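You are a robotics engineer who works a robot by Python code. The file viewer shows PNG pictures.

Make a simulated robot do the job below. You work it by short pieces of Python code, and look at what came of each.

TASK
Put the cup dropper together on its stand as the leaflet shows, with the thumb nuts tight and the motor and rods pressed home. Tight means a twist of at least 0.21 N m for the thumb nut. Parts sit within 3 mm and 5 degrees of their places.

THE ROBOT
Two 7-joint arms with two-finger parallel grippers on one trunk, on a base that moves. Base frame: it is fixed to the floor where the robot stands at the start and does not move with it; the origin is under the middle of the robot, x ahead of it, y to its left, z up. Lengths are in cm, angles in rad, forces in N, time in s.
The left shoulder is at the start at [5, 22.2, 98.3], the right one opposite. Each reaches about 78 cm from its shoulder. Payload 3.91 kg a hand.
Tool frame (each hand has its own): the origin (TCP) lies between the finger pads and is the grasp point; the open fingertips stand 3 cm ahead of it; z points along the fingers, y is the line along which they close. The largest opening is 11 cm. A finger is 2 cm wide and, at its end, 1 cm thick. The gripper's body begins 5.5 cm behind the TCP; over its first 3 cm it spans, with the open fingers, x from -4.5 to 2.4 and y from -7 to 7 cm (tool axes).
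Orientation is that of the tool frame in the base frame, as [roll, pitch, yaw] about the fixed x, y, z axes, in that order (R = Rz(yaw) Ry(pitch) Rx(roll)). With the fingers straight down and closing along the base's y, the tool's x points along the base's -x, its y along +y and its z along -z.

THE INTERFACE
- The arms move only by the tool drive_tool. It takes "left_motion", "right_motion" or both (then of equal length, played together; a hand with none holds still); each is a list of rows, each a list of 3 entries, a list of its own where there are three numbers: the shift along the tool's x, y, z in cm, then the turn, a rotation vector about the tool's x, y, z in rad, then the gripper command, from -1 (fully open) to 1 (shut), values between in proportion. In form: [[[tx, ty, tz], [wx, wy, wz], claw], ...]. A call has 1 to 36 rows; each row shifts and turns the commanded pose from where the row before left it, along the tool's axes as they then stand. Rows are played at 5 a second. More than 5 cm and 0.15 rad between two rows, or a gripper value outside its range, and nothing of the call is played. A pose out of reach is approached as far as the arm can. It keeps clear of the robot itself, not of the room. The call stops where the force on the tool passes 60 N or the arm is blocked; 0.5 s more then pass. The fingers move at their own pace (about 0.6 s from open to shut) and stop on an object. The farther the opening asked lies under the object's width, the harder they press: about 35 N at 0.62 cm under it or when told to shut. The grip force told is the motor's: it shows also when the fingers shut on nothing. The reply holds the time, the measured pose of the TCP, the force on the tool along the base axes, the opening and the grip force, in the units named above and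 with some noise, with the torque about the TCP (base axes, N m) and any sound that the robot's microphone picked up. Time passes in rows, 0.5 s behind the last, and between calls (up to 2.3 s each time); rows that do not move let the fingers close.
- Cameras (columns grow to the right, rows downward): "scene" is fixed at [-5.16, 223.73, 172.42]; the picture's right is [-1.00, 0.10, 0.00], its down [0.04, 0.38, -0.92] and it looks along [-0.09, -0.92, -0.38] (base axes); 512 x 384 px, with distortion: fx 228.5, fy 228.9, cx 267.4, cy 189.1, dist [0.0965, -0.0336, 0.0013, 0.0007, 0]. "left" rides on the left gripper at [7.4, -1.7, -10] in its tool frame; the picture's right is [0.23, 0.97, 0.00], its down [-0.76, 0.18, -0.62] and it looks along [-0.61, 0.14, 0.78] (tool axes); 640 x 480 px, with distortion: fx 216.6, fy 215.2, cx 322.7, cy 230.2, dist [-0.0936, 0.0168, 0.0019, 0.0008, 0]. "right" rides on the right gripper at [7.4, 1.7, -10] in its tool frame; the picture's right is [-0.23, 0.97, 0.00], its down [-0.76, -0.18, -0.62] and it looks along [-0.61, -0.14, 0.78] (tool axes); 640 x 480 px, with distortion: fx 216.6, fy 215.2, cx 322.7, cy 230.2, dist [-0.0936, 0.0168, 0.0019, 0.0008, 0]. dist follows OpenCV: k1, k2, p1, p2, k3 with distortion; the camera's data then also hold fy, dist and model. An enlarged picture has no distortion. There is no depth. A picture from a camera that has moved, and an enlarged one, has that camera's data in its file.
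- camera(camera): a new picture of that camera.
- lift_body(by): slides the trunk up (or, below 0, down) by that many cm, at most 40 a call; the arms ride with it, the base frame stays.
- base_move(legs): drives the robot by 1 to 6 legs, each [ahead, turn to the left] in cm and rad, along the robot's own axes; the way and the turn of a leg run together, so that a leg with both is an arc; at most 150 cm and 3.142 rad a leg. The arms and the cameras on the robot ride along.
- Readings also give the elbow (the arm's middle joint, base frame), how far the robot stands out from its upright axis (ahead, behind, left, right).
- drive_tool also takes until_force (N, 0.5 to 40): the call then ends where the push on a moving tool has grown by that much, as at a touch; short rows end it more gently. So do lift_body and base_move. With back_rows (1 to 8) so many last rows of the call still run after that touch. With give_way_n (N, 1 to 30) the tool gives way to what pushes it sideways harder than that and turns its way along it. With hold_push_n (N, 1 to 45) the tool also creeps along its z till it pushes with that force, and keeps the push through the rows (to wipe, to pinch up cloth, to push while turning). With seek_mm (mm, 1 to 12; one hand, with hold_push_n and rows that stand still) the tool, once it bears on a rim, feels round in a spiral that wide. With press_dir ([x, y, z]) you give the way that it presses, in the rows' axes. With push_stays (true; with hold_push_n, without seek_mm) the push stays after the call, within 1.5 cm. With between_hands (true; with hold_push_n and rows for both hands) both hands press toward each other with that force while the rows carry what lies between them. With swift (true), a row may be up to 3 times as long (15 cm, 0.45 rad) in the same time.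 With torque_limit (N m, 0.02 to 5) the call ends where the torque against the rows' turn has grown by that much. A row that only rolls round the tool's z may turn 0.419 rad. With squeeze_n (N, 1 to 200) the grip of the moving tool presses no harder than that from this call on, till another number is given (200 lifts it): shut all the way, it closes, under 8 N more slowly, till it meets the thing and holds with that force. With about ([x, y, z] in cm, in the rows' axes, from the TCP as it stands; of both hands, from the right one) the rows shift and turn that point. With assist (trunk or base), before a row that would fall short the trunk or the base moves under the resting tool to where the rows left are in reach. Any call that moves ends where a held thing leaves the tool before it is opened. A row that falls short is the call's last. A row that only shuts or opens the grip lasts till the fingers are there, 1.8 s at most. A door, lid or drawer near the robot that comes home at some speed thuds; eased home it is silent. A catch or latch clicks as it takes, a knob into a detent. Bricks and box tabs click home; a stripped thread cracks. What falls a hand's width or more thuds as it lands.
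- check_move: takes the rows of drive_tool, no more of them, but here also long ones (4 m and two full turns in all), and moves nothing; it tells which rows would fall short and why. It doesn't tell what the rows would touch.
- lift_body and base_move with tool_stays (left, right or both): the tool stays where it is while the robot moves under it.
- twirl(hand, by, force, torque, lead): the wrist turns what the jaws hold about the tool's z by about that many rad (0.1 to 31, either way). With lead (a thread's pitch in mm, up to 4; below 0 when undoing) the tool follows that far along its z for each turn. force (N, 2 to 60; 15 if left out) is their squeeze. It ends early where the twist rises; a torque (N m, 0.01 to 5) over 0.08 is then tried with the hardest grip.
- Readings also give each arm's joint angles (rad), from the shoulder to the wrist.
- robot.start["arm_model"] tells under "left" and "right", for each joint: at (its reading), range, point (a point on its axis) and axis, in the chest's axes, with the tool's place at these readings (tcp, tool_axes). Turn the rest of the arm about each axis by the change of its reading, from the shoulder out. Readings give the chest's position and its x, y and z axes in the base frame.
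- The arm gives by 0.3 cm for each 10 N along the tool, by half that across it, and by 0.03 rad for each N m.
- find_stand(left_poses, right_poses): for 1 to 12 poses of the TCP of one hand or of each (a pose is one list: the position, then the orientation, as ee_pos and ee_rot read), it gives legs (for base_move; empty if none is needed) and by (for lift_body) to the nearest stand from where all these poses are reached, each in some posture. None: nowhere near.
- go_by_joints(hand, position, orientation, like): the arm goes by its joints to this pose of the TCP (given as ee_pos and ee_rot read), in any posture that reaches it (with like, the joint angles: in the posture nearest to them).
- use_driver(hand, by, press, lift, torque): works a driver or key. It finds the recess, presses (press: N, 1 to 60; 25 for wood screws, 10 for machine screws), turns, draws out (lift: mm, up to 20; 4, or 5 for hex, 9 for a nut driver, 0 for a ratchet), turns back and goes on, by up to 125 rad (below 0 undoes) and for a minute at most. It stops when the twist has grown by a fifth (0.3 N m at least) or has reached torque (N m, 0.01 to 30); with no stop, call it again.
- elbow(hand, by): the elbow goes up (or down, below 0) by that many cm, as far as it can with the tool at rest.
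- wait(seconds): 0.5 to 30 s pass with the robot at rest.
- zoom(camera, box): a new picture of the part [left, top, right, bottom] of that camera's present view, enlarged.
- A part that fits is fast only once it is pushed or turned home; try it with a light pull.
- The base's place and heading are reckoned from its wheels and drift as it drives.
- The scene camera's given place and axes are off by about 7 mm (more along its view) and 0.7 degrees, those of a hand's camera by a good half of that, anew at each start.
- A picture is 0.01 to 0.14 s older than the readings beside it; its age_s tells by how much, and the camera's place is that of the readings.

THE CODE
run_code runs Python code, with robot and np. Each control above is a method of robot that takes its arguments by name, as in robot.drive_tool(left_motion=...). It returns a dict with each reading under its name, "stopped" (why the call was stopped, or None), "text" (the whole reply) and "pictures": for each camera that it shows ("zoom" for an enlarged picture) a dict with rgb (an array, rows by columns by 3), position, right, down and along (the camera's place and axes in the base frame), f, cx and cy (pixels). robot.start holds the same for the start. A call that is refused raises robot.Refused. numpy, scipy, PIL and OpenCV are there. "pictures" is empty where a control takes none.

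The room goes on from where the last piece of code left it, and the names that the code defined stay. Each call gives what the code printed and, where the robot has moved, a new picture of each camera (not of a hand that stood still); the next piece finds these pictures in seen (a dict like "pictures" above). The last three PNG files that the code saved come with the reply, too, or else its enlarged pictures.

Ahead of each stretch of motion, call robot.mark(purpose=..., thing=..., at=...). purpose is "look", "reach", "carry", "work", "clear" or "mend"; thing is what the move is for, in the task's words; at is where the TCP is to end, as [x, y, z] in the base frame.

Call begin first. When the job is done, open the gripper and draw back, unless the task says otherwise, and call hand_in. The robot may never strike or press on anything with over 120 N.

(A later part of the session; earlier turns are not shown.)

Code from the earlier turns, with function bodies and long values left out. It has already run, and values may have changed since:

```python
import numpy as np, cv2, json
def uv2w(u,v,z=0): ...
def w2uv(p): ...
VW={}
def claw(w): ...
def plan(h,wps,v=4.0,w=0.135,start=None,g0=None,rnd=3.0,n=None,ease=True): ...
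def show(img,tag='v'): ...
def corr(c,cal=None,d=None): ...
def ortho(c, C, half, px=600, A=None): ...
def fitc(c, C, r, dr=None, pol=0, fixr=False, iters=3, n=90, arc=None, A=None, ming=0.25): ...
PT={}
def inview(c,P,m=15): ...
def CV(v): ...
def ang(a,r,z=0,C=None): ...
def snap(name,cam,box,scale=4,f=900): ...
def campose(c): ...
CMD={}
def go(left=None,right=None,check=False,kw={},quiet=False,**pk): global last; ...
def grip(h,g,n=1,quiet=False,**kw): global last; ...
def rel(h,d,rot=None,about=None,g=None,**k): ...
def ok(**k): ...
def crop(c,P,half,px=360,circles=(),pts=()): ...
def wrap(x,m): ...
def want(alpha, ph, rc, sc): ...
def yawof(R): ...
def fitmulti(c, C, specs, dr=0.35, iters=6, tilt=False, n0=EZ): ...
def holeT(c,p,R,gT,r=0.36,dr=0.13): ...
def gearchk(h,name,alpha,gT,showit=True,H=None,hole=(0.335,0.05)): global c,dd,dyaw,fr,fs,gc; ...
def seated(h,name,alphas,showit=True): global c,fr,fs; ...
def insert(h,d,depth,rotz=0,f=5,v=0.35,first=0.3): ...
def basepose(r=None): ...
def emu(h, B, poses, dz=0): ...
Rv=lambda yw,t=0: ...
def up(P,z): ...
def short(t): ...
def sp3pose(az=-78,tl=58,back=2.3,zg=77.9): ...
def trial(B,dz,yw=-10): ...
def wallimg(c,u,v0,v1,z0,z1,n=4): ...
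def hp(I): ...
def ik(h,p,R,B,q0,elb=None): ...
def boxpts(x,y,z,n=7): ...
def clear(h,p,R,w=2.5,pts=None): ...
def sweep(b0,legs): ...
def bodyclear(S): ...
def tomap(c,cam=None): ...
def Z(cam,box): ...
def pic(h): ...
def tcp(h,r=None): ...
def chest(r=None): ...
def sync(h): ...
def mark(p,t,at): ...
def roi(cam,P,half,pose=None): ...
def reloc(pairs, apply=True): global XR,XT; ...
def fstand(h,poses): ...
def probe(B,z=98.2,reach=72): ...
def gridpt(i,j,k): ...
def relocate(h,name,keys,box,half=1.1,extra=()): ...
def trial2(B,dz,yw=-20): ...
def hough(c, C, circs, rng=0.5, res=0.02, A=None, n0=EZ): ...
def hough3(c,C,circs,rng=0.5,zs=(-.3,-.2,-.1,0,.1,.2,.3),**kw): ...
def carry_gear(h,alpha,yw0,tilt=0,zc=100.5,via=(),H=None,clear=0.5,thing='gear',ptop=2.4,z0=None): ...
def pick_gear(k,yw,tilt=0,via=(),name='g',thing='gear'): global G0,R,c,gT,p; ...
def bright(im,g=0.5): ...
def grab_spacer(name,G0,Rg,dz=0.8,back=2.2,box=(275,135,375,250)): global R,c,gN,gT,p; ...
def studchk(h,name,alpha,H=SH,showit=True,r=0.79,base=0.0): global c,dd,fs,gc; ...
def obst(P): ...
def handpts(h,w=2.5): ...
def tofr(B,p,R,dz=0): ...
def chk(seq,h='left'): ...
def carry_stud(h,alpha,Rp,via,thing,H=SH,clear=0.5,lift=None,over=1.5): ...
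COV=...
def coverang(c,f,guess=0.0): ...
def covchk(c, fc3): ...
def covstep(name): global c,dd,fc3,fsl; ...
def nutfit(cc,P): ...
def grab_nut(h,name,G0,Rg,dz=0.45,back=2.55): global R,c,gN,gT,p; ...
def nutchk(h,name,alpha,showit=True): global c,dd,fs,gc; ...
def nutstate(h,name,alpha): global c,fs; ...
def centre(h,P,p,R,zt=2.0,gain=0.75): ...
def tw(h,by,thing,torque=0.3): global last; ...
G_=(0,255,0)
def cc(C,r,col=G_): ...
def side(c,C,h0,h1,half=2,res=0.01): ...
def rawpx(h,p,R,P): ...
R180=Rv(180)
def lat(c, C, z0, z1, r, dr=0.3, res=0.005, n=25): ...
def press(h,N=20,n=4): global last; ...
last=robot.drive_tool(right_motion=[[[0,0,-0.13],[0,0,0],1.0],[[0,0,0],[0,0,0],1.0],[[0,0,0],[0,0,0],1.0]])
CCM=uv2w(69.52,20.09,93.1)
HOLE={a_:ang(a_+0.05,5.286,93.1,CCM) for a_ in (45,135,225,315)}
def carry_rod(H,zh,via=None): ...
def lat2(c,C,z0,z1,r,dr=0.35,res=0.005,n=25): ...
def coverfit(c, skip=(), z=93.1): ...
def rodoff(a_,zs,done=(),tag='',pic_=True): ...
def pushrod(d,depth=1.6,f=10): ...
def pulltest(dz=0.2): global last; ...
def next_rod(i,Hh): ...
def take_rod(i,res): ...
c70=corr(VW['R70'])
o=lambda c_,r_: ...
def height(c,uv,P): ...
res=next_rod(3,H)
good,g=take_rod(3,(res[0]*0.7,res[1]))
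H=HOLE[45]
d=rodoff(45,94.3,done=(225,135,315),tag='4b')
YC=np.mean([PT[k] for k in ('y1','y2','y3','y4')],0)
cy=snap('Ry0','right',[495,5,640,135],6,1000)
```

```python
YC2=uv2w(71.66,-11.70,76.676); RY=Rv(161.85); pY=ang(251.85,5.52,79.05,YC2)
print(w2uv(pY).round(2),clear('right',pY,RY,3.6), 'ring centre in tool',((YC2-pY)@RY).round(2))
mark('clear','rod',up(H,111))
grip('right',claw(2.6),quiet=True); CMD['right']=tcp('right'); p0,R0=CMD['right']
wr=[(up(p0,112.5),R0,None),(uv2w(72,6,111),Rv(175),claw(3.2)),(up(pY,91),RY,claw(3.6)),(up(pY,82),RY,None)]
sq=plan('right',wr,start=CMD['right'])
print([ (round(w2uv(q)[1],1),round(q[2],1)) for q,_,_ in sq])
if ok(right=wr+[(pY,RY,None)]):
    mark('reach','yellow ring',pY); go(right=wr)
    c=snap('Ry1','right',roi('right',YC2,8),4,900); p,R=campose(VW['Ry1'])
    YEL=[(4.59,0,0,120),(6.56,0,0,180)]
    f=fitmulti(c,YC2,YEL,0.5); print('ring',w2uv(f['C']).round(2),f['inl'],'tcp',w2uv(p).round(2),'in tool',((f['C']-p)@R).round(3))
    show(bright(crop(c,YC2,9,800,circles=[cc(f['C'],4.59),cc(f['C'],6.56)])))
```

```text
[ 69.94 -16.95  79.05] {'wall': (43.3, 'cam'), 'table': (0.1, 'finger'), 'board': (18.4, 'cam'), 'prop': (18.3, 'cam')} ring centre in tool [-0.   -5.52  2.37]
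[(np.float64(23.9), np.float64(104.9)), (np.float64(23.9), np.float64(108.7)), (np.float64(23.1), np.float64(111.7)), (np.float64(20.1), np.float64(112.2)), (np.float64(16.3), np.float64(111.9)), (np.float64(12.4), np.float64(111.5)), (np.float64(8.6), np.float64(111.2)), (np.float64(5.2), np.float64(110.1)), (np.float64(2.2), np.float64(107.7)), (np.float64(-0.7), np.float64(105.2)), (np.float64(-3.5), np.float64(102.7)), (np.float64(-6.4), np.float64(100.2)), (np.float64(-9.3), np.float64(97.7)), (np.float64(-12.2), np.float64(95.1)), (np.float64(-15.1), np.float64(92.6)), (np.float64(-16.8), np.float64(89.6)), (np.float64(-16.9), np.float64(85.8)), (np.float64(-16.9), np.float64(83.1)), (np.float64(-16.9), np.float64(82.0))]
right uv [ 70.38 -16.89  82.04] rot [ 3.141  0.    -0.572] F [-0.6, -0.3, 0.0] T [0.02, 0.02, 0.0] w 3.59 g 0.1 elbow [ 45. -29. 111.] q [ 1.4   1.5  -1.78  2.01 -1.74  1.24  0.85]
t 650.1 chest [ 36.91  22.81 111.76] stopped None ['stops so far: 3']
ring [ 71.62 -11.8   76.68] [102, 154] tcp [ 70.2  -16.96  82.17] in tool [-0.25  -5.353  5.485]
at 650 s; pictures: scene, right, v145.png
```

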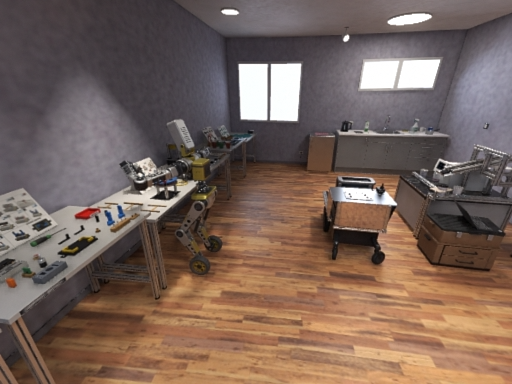

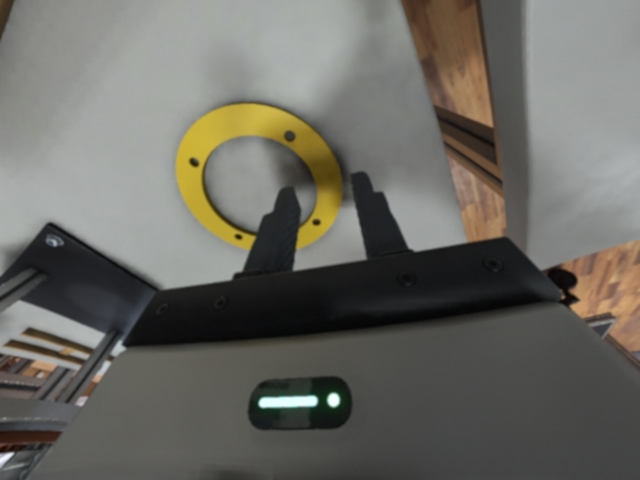

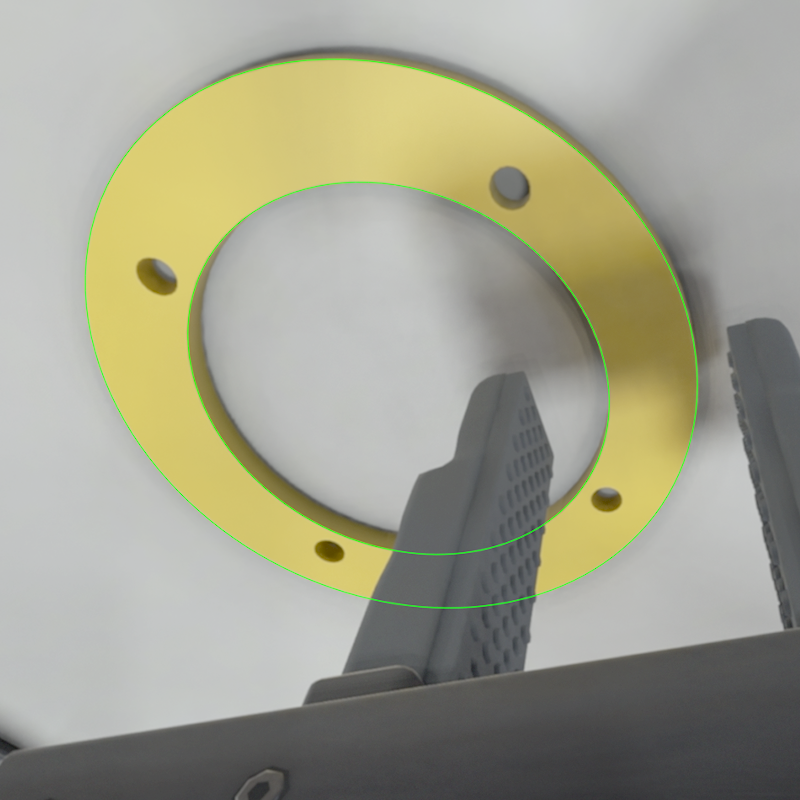

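```python
dt=np.array([-0.25*0.8,0.17*0.8,3.06])
rel('right',CMD['right'][1]@dt,v=1.0,kw=dict(until_force=3))
c=snap('Ry2','right',roi('right',YC2,8),4,900); p,R=campose(VW['Ry2'])
f=fitmulti(c,f['C'],YEL,0.4); print('ring',w2uv(f['C']).round(2),f['inl'],'tcp',w2uv(p).round(2),'in tool',((f['C']-p)@R).round(3))
show(bright(crop(c,YC2,9,800,circles=[cc(f['C'],4.59),cc(f['C'],6.56)])))
```

```text
right uv [ 70.02 -16.83  78.93] rot [ 3.141 -0.001 -0.572] F [0.1, 0.3, 1.8] T [0.02, -0.04, 0.01] w 3.57 g 0.1 elbow [ 46. -29. 110.] q [ 1.34  1.47 -1.81  1.98 -1.79  1.15  0.87]
t 651.9 chest [ 36.89  22.82 111.76] stopped None ['stops so far: 3']
ring [ 71.6  -11.79  76.55] [102, 148] tcp [ 69.85 -16.9   79.01] in tool [ 0.082 -5.404  2.455]
at 652 s; pictures: scene, right, v146.png
```

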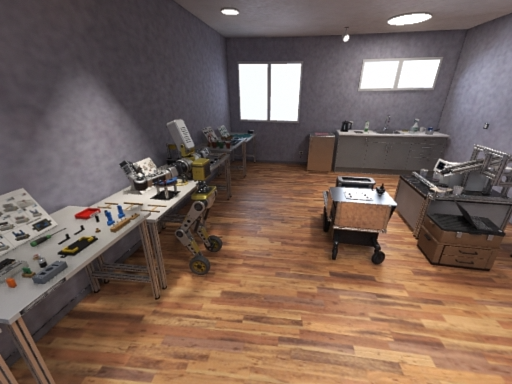

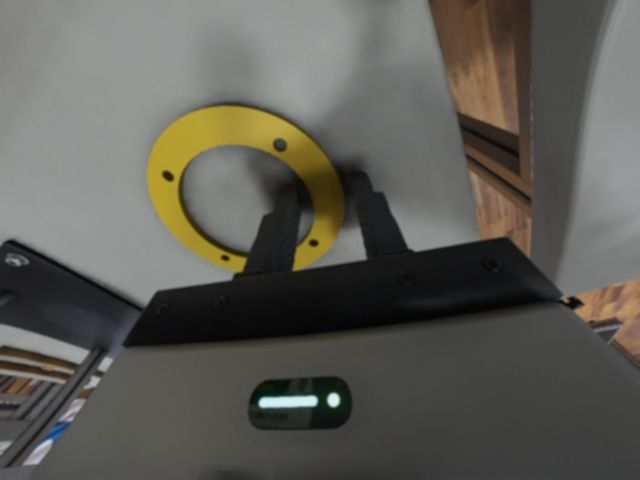

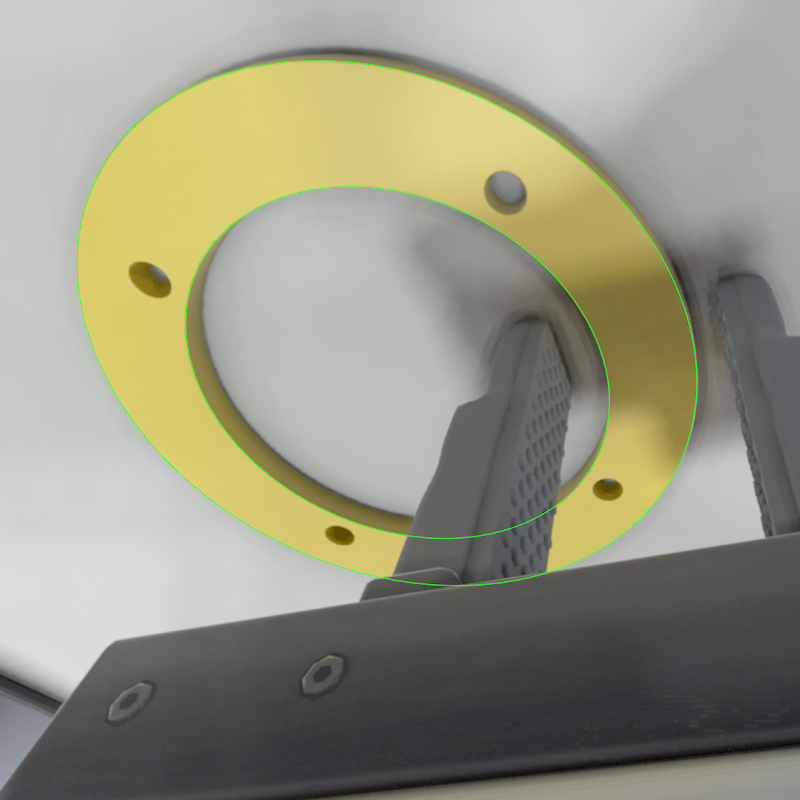

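```python
grip('right',1)
def ringintool(name,g0,n0=None):
    p,R=campose(pic('right')); C0=p+R@g0
    c=snap(name,'right',roi('right',C0,8),5,1100); p,R=campose(VW[name])
    f=fitmulti(c,p+R@g0,YEL,0.45,tilt=True); g=(f['C']-p)@R; n=f['n']; a,b=R[:,0]-n*(R[:,0]@n),None; a/=np.linalg.norm(a); b=np.cross(n,a); an=[]
    for t in (45,135,225,315):
        P=f['C']+5.29*(np.cos(np.radians(t))*a+np.sin(np.radians(t))*b); h=fitc(c,P,0.37,0.25,A=(a,b))
        if h and h['inl']>0.75 and abs(h['r']-0.37)<0.04:
            e=h['C']-f['C']; an.append(round(np.degrees(np.arctan2(e@b,e@a))%360-t,2))
    print('ring in tool',g.round(3),'normal uv',w2uv(n).round(4),'inl',f['inl'],'holes vs tool',an,'centre',w2uv(f['C']).round(2))
    return c,f,g,an
if abs(last['right_gripper_width']-2.0)<0.25:
    mark('carry','yellow ring',ang(270,5.52,108.25,CCM))
    rel('right',[0,0,4],v=1.6)
    c,f,gY,an=ringintool('Ry3',np.array([0,-5.52,2.45]))
    show(bright(crop(c,f['C'],9,800,circles=[(f['C'],4.59,f['n'],G_),(f['C'],6.56,f['n'],G_)])))
```

```text
right uv [ 70.02 -16.82  78.93] rot [ 3.141 -0.001 -0.572] F [-0.6, 0.4, -0.4] T [-0.02, -0.02, 0.0] w 1.89 g 35.0 elbow [ 46. -29. 110.] q [ 1.34  1.47 -1.81  1.98 -1.79  1.15  0.87]
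t 652.5 chest [ 36.91  22.82 111.76] stopped None ['stops so far: 3']
right uv [ 69.92 -16.99  83.07] rot [ 3.14  -0.002 -0.57 ] F [1.7, 0.5, -0.6] T [-0.02, 0.04, 0.01] w 1.89 g 34.7 elbow [ 44. -29. 110.] q [ 1.4   1.52 -1.74  2.03 -1.74  1.27  0.85]
t 653.5 chest [ 36.91  22.82 111.76] stopped None ['stops so far: 3']
ring in tool [ 0.024 -5.549  2.452] normal uv [-0.     0.003  1.   ] inl [84, 138] holes vs tool [np.float64(0.31), np.float64(0.31), np.float64(0.29)] centre [ 71.56 -11.8   80.52]
at 654 s; pictures: scene, right, v147.png
```

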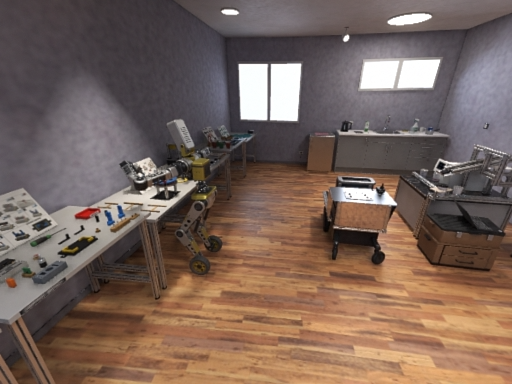

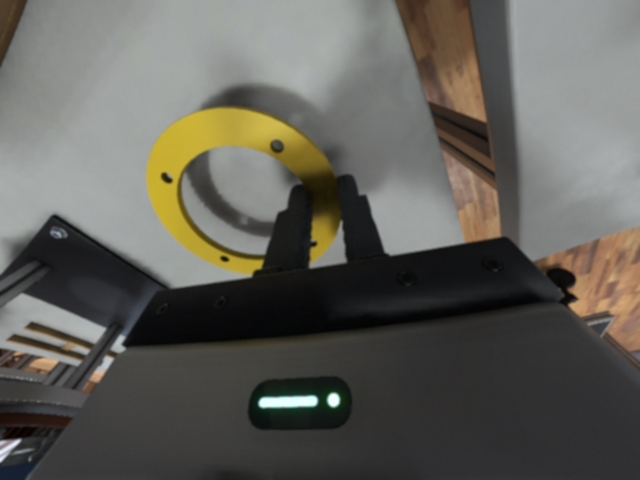

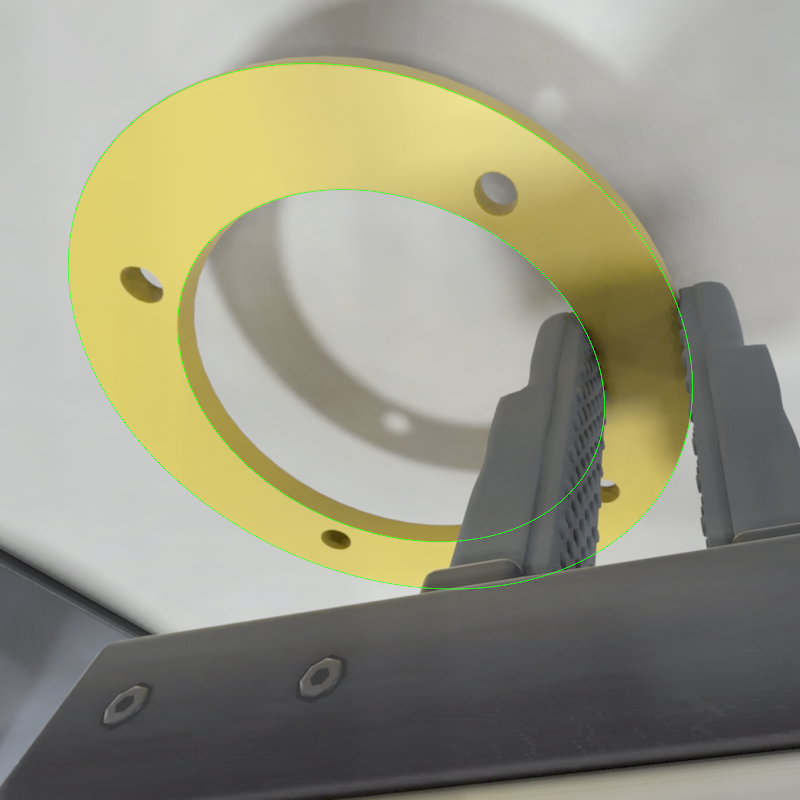

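```python
RYp=Rv(179.75); pP=up(CCM-RYp@np.r_[gY[:2],0],110.3); print(w2uv(pP))
wr=[(uv2w(69.9,-13,98),Rv(168),None),(uv2w(69.7,-2,112),RYp,None),(up(pP,112),RYp,None),(pP,RYp,None)]
sq=plan('right',wr,start=CMD['right'],v=3.3)
print([(round(float(w2uv(q)[1]+12.1),1),round(float(q[2]-3.16),1)) for q,_,_ in sq])
if ok(right=wr+[(up(pP,108),RYp,None)],v=3.3):
    go(right=wr,v=3.3)
    c,f,gY2,an=ringintool('Ry4',gY)
    cl=snap('Ly4','left',[70,0,220,190],6,1100)
    show(bright(crop(c,f['C']-[0,0,1],9,800,circles=[(f['C'],4.59,f['n'],G_),(f['C'],6.56,f['n'],G_)])))
    show(np.ascontiguousarray(np.rot90(cl['rgb'],-1)))
```

```text
[ 69.472  14.541 110.3  ]
[(-4.5, 81.4), (-3.7, 84.5), (-2.9, 87.5), (-2.1, 90.5), (-1.2, 93.5), (0.2, 96.2), (2.1, 98.7), (4.0, 101.1), (6.0, 103.6), (7.9, 106.0), (10.0, 108.0), (12.7, 108.8), (15.9, 108.8), (19.0, 108.8), (22.1, 108.8), (25.6, 108.7), (26.6, 108.1), (26.6, 107.1)]
right uv [ 69.45  14.63 110.33] rot [-3.141 -0.002 -0.259] F [-1.0, -0.3, -0.5] T [0.02, 0.03, 0.0] w 1.89 g 34.9 elbow [ 65. -14. 124.] q [ 2.05  0.56 -1.47  1.98 -1.05  1.72  1.49]
t 657.6 chest [ 36.8   22.77 111.62] stopped None ['stops so far: 3']
ring in tool [ 0.005 -5.548  2.446] normal uv [-0.    -0.002  1.   ] inl [82, 127] holes vs tool [np.float64(0.47), np.float64(0.47), np.float64(0.55)] centre [ 69.34  20.12 107.86]
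at 658 s; pictures: scene, right, v148.png, v149.png
```

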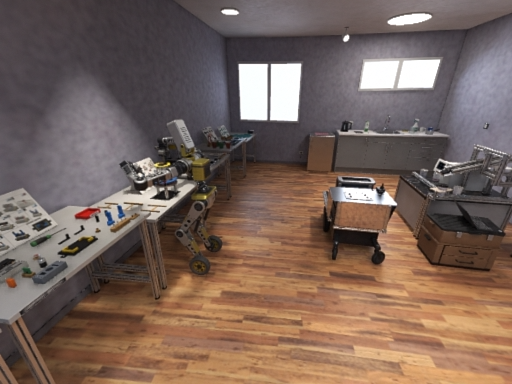

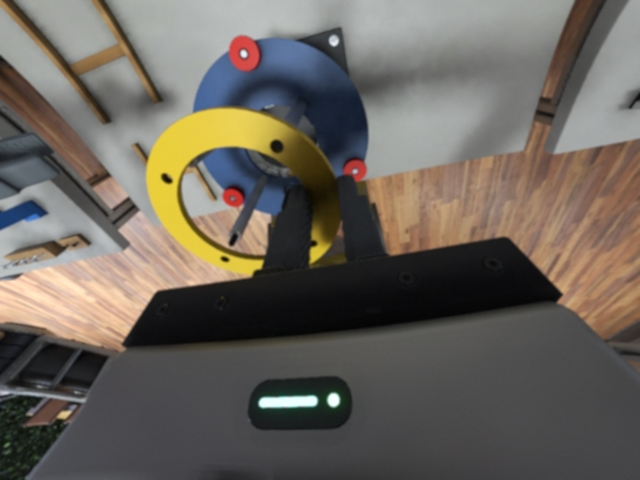

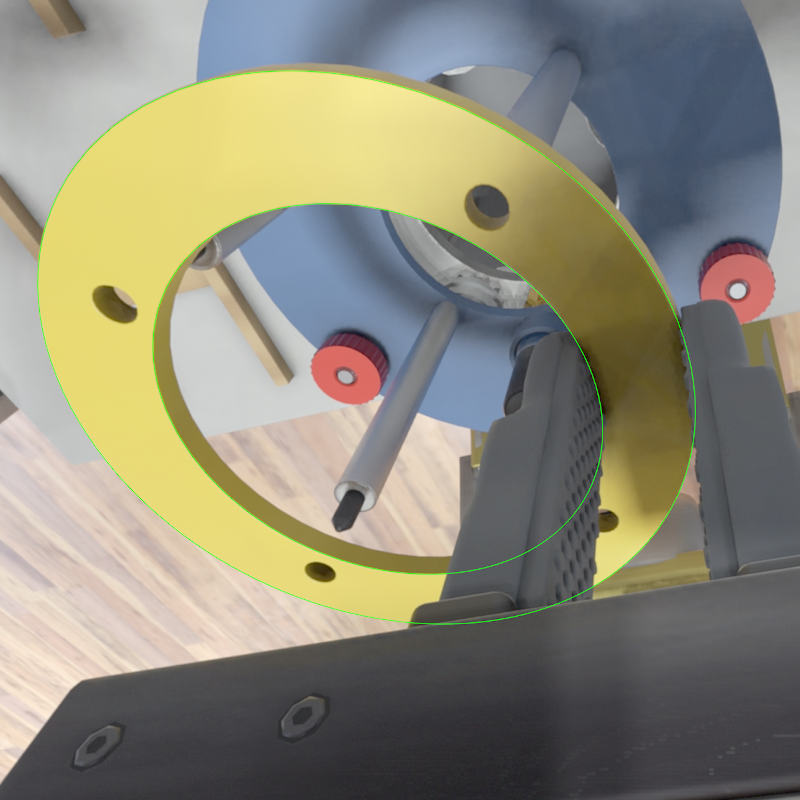

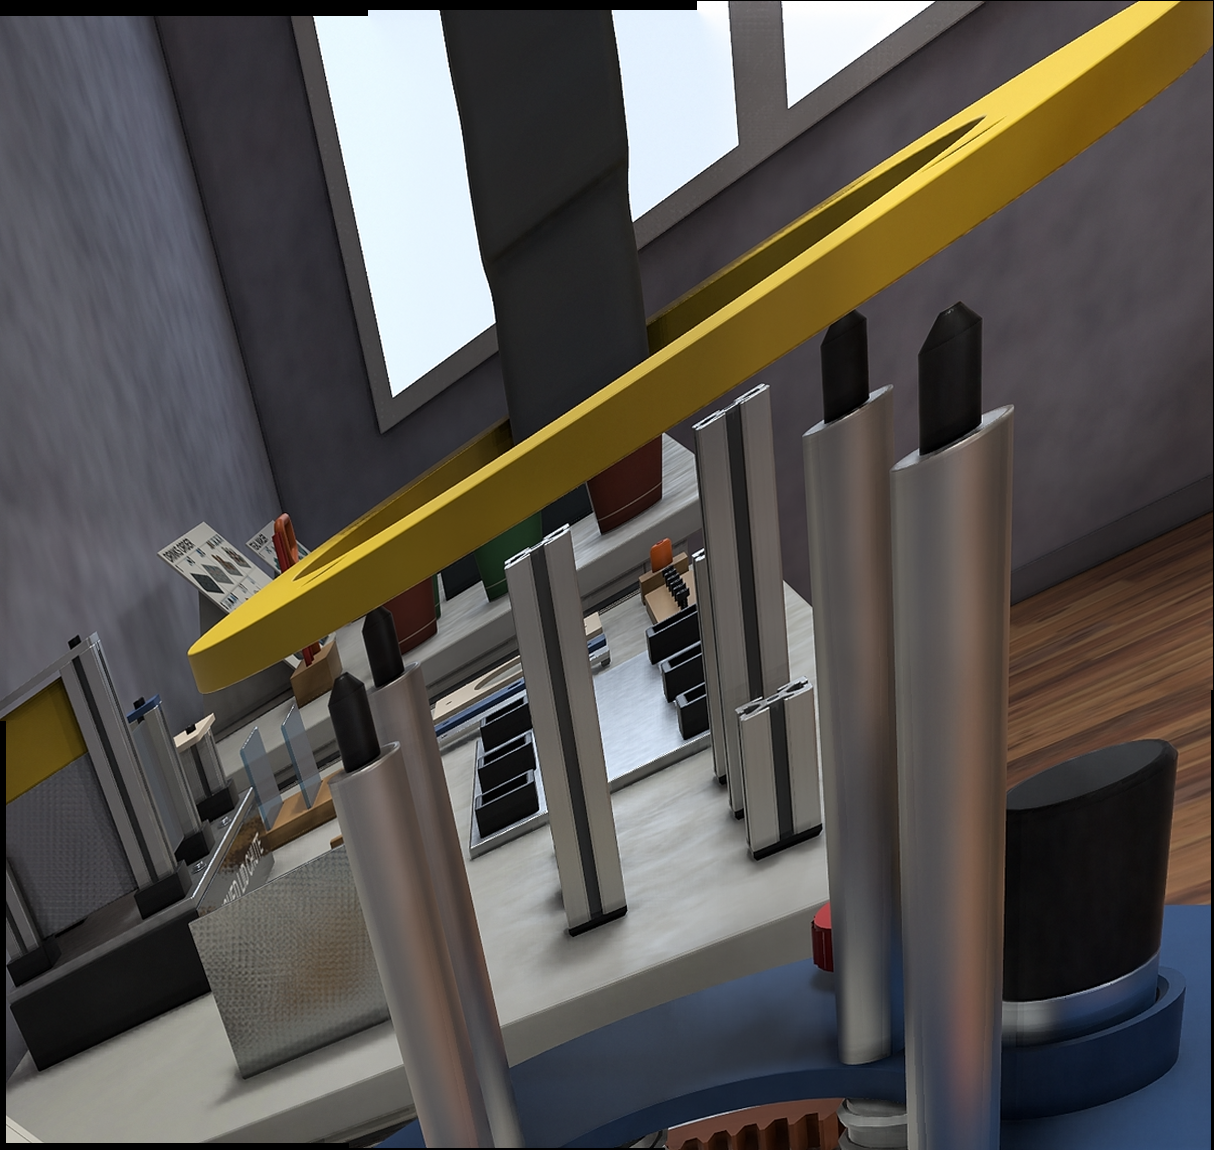

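```python
def ringoff(c,f,an,pic_=True):
    fc=fitmulti(c,CCM,[(10.755,0,0,360),(4.59,0,0,120)],0.4); Cc=fc['C']; print('cover',w2uv(Cc).round(3),fc['inl'])
    st=[]
    for a_ in (0,120,240):
        P=ang(a_,9.67,Cc[2]+1.45,Cc); h=fitc(c,P,1.47,0.25)
        if h: e=w2uv(h['C']-Cc); st.append((a_,round(np.degrees(np.arctan2(e[1],e[0]))%360,2),round(np.hypot(*e[:2]),2),round(h['inl'],2)))
    print('nuts',st)
    ci=[]
    for a_ in (45,135,225,315):
        P=ang(a_+0.05,5.286,Cc[2]+12,Cc); ci+= [cc(P,0.6),cc(P+[0,0,1.4],0.08,(255,0,0)),cc(P-[0,0,12],0.6,(0,255,255))]
    P=ang(135.05,5.286,Cc[2]+12,Cc); h=fitc(c,P,0.6,0.15,fixr=True); print('135 shoulder',w2uv(h['C']-P).round(3),round(h['inl'],2))
    P2=ang(45.05,5.286,Cc[2]+12,Cc); h2=fitc(c,P2,0.6,0.15,fixr=True); print('45 shoulder',w2uv(h2['C']-P2).round(3),round(h2['inl'],2))
    p,R=campose(VW['Ry4']); 
    d=f['C']-Cc; print('ring - cover',w2uv(d).round(3))
    if pic_: show(np.hstack([bright(crop(c,ang(a_,5.286,Cc[2]+12.7,Cc),1.5,400,circles=ci)) for a_ in (45,135,315)]))
    return d,Cc
d,Cc=ringoff(c,f,an)
print('hand yaw',yawof(campose(VW['Ry4'])[1]))
cl=snap('Ly4','left',[50,0,220,200],6,1000)
ims=side(cl,CCM,103,109.5,7.5,0.01); show(ims)
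for a_ in (45,135,225,315):
    P=ang(a_+0.05,5.286,93.1,uv2w(69.59,20.04)); s,x,r_=lat2(cl,P,105.4,106.1,0.28,0.3); print(a_,w2uv(s)[:2].round(2),round(x,3),round(r_,3))
s,x,r_=lat2(cl,uv2w(69.59,20.04),107.3,107.7,6.56,0.5); print('ring',w2uv(s)[:2].round(2),round(x,3),round(r_,3))
```

```text
cover [69.426 20.094 92.993] [203, 49]
nuts [(0, np.float64(0.64), np.float64(9.73), np.float64(0.94)), (120, np.float64(119.92), np.float64(9.81), np.float64(0.93)), (240, np.float64(239.81), np.float64(9.67), np.float64(0.7))]
135 shoulder [-0.023 -0.01   0.   ] 0.66
45 shoulder [0.027 0.084 0.   ] 0.23
ring - cover [-0.084  0.021 14.866]
hand yaw -179.95397368850874
45 [-0.99 -0.11] -0.025 0.285
135 [-0.98  0.17] -0.017 0.288
225 [-0.99  0.13] -0.015 0.285
315 [-1.   -0.09] -0.03 0.275
ring [-1.    0.03] 0.03 6.555
at 658 s; pictures: v150.png, v151.png
```

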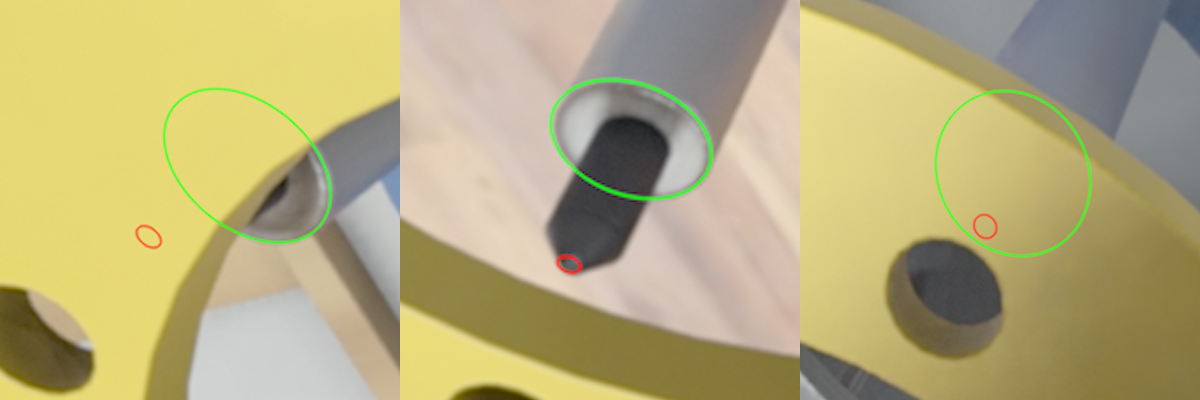

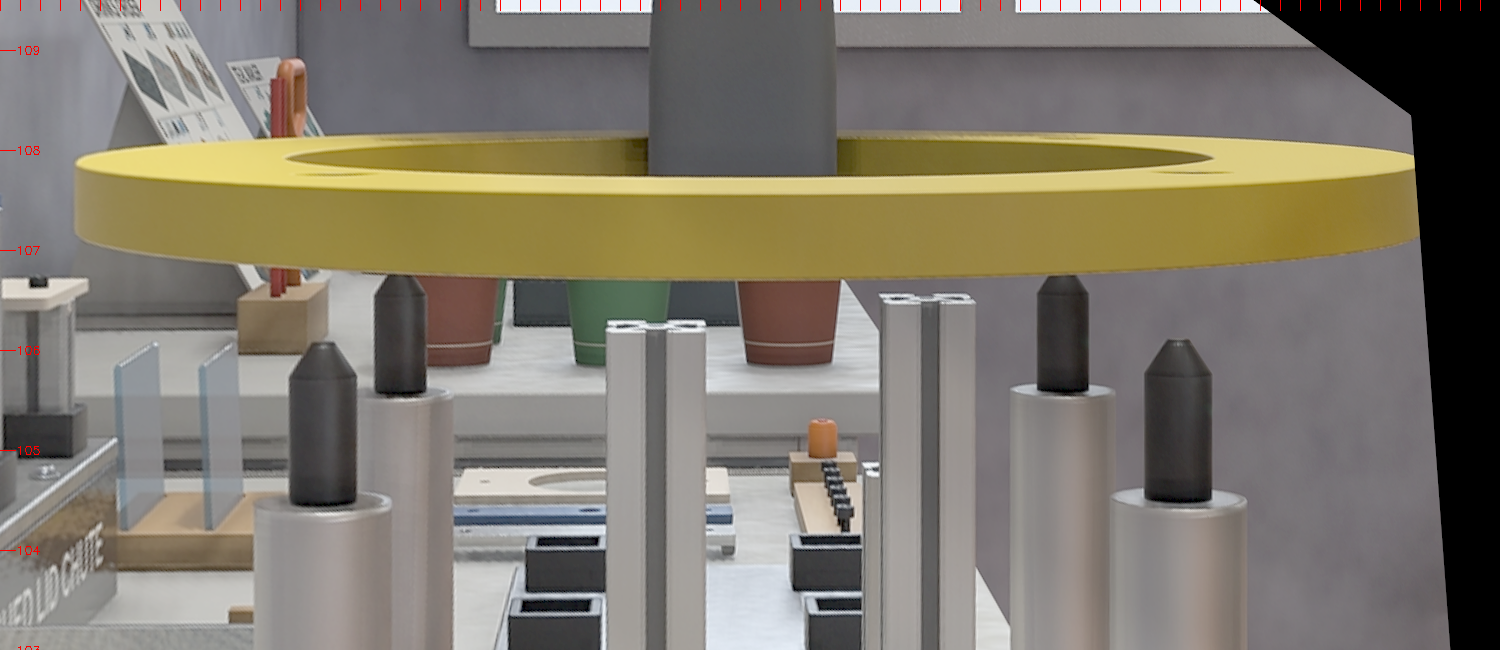

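```python
gT=gY2.copy(); z_h=tcp('right')[0][2]
insert('right',uv2w(0.06,-0.02,0),2.35,rotz=-0.4,f=4,v=0.35,first=0.35)
print('went',round(z_h-tcp('right')[0][2],2))
cl=snap('Ly5','left',[50,0,220,200],6,1000)
show(side(cl,CCM,103,109.5,7.5,0.01))
```

```text
right uv [ 69.62  14.5  108.21] rot [-3.141 -0.002 -0.266] F [0.6, 0.9, 2.5] T [0.0, -0.07, 0.01] w 1.87 g 34.4 elbow [ 65. -14. 124.] q [ 2.02  0.56 -1.5   2.02 -1.09  1.68  1.51]
t 659.2 chest [ 36.79  22.77 111.63] stopped None ['stops so far: 3']
went 2.12
at 659 s; pictures: scene, right, v152.png
```

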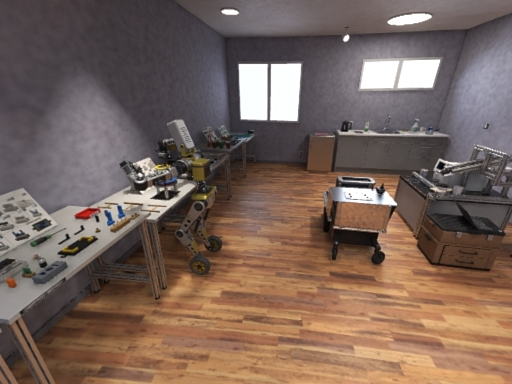

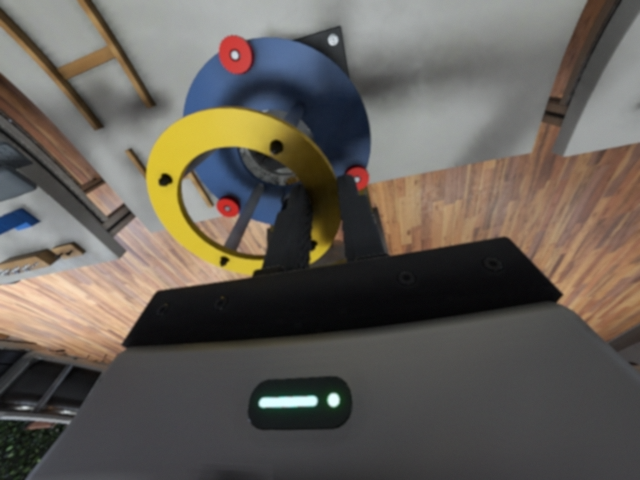

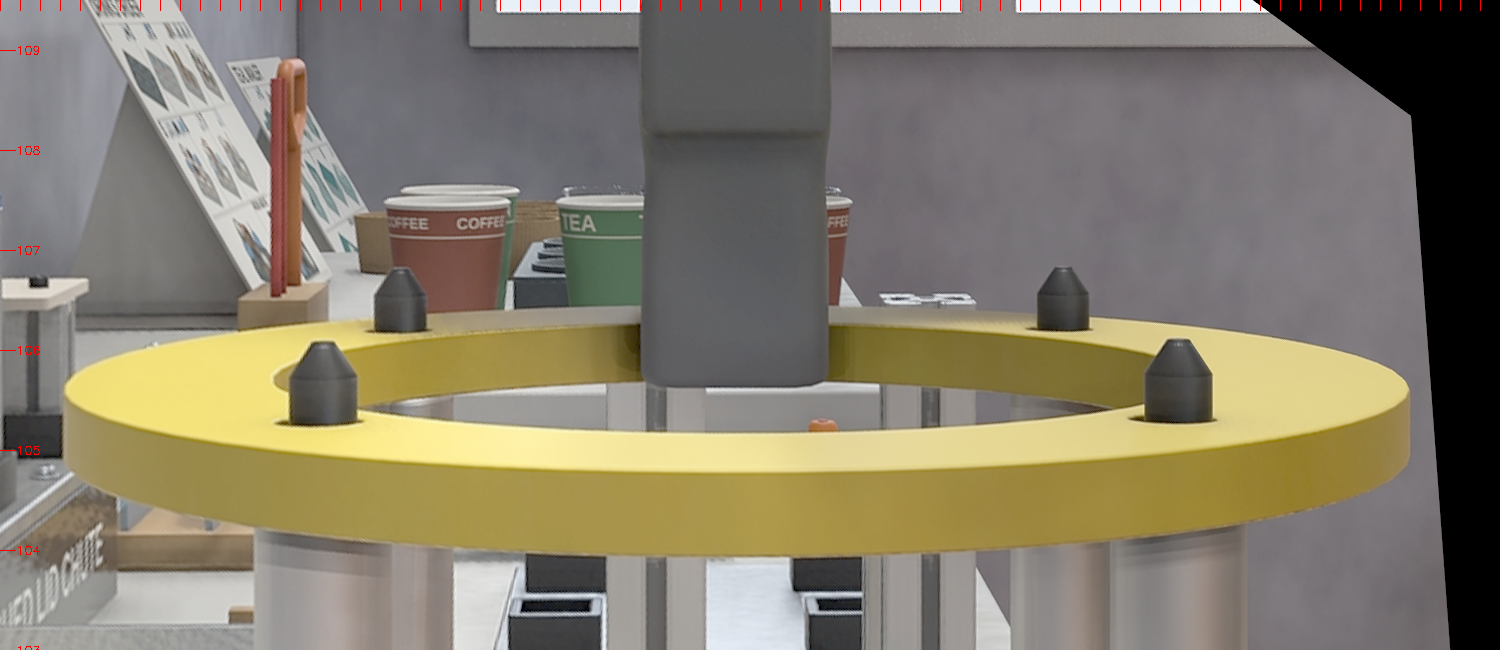

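```python
mark('clear','yellow ring',uv2w(68,-4,116))
grip('right',claw(3.4)); CMD['right']=tcp('right'); p0,R0=CMD['right']
sync('left'); pl,Rl=CMD['left']
wr=[(up(p0,114.5),R0,None),(uv2w(68,-4,116),R0,-1.0)]
wl=[(pl-Rl[:,2]*7,Rl,-1.0)]
if ok(right=wr,left=wl): go(right=wr,left=wl)
cl=snap('Lf','left',[110,0,330,200],5,1000); show(np.ascontiguousarray(np.rot90(cl['rgb'],-1)))
cr=snap('Rf','right',roi('right',up(CCM,99),13),4,700); show(bright(cr['rgb']))
```

```text
right uv [ 69.48  14.55 107.98] rot [-3.141 -0.002 -0.266] F [0.2, 0.3, -0.2] T [-0.01, 0.01, 0.0] w 3.38 g 0.1 elbow [ 65. -14. 123.] q [ 2.01  0.57 -1.5   2.02 -1.1   1.67  1.51]
t 659.8 chest [ 36.79  22.77 111.62] stopped None ['stops so far: 3']
left uv [ 77.11  46.98 108.58] rot [-2.386  0.245  2.634] F [0.5, 0.3, 0.1] T [0.01, 0.03, -0.03] w 10.99 g 0.0 elbow [ 54.  72. 111.] q [ 1.37  1.23 -0.98  1.79 -0.9   1.52 -2.83]
right uv [ 68.2   -3.87 116.09] rot [-3.139 -0.004 -0.263] F [1.0, -0.6, 0.4] T [0.02, 0.01, 0.0] w 10.97 g 0.2 elbow [ 53. -25. 122.] q [ 2.28  1.1  -1.54  1.99 -0.97  2.01  1.04]
t 661.9 chest [ 36.87  22.78 111.72] stopped None ['stops so far: 3']
at 662 s; pictures: scene, right, left, v153.png, v154.png
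```

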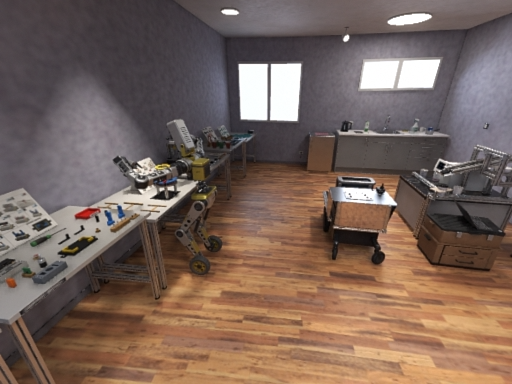

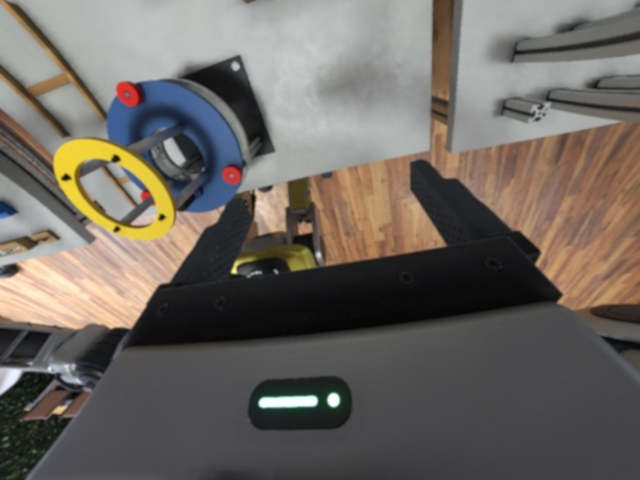

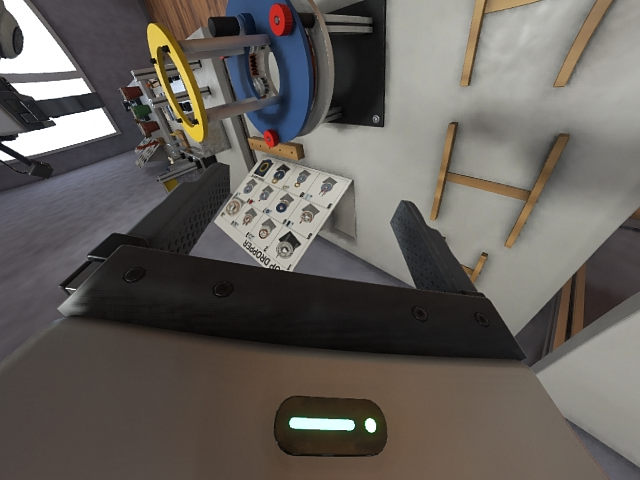

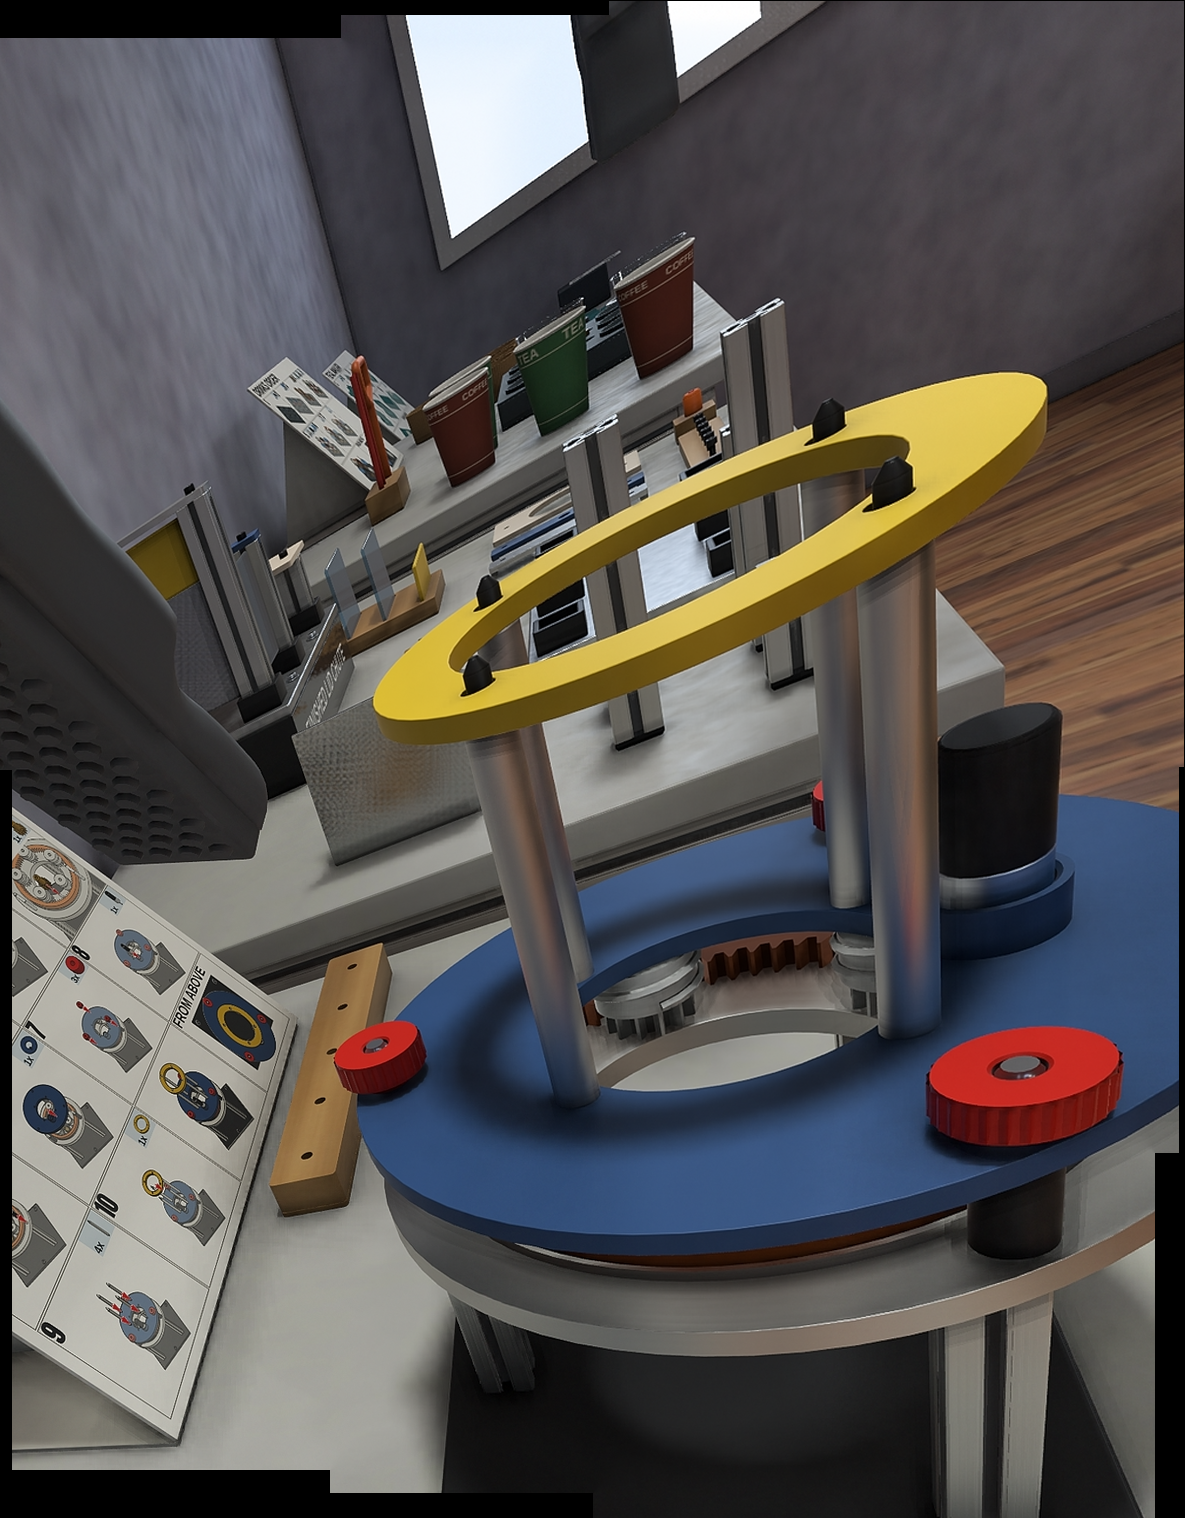

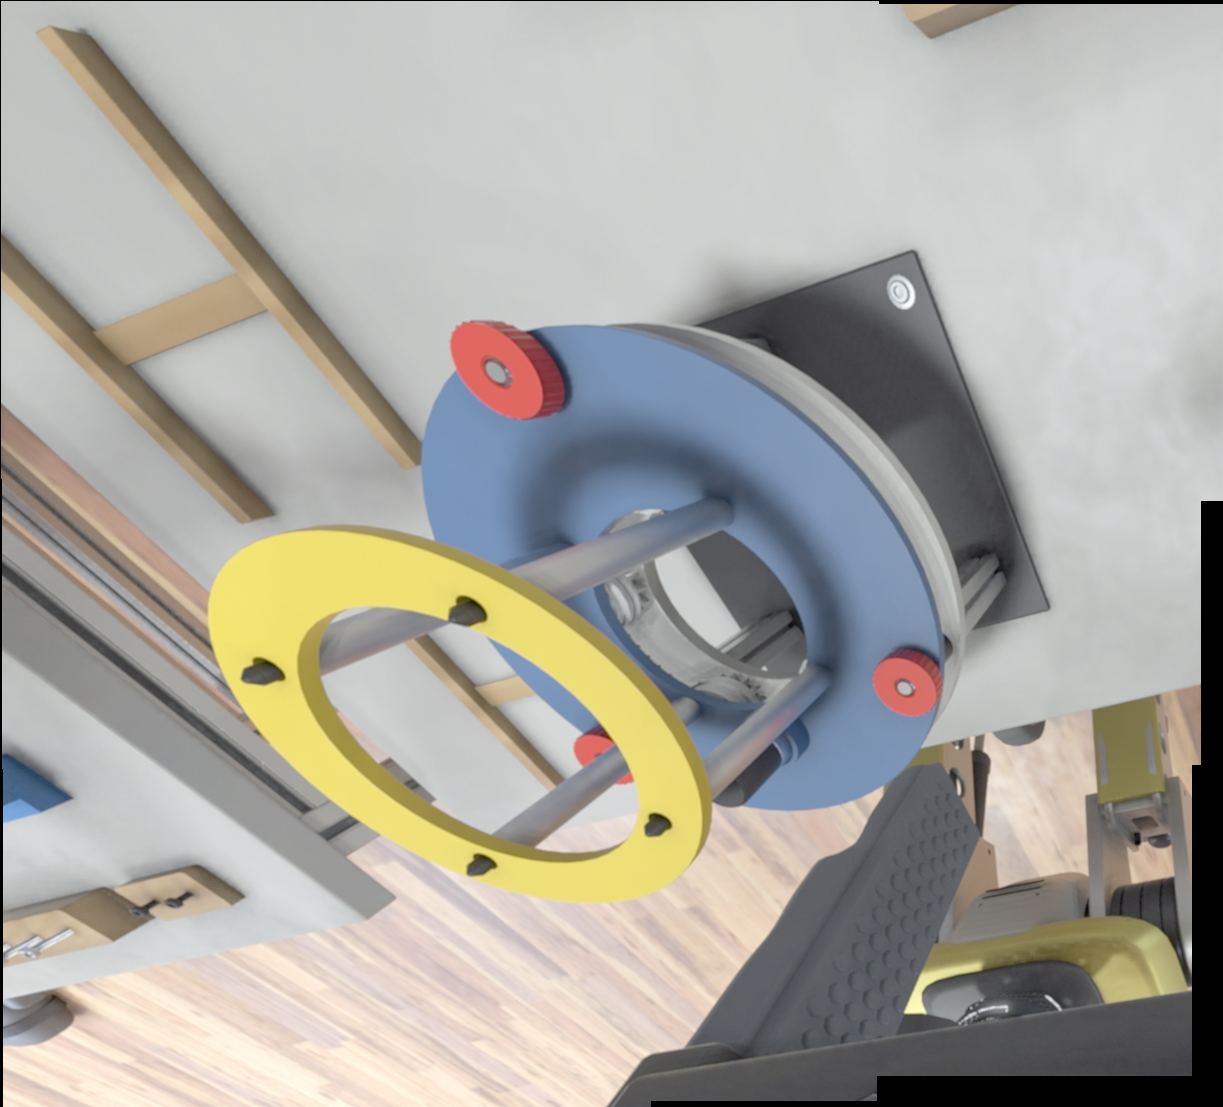

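```python
for nm,cam in (('L',cl),('R',cr)):
    fc=fitmulti(cam,CCM,COV,0.4,tilt=True); fy=fitmulti(cam,fc['C']+[0,0,12.7],YEL,0.35,tilt=True)
    print(nm,'cover',w2uv(fc['C']).round(2),'tilt',round(np.degrees(np.arccos(min(1,fc['n'][2]))),2),fc['inl'],'| ring-cover',w2uv(fy['C']-fc['C']).round(2),'tilt',round(np.degrees(np.arccos(min(1,fy['n']@fc['n']))),2),fy['inl'])
fc=fitmulti(cl,CCM,COV,0.4); C_=fc['C']
show(np.hstack([side(cl,ang(180,6,93,C_),92,100,2,0.014),side(cl,ang(120,9.67,93,C_),88,96,2,0.014),side(cl,ang(0,9.67,93,C_),88,96,2,0.014),side(cl,ang(45,5.286,93,C_),100,108,2,0.014)])); print(C_[2])
```

```text
L cover [69.66 20.09 93.01] tilt 0.14 [62, 131] | ring-cover [ 0.07  0.03 12.72] tilt 0.01 [77, 151]
R cover [69.39 20.03 93.05] tilt 0.23 [70, 170] | ring-cover [ 0.07 -0.01 12.66] tilt 0.25 [114, 174]
93.05697336356873
at 662 s; pictures: v155.png
```

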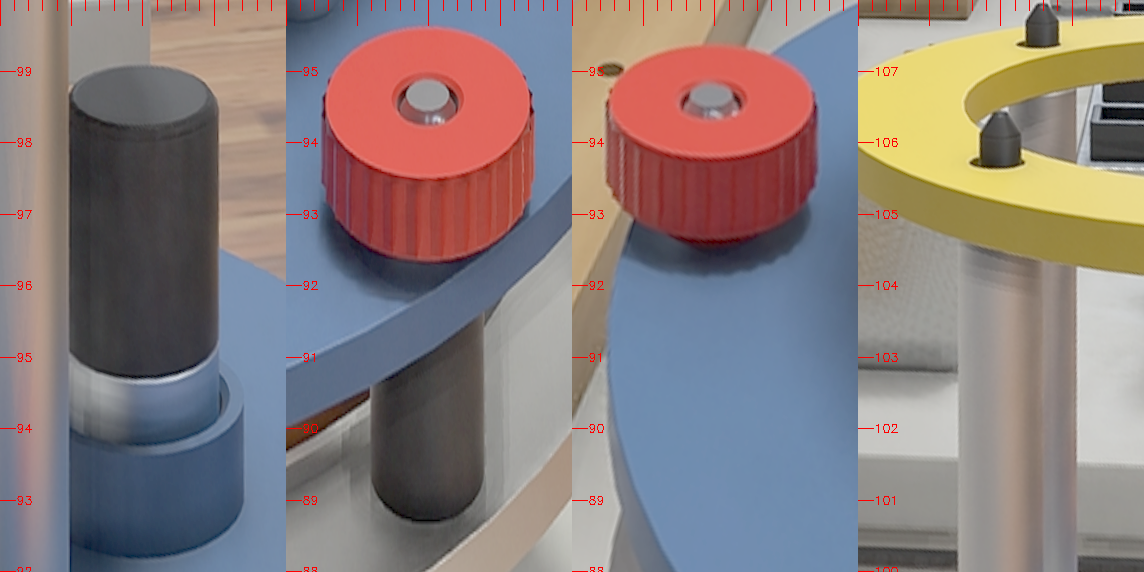

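Request:
hand_in()

```text
Handed in.
```

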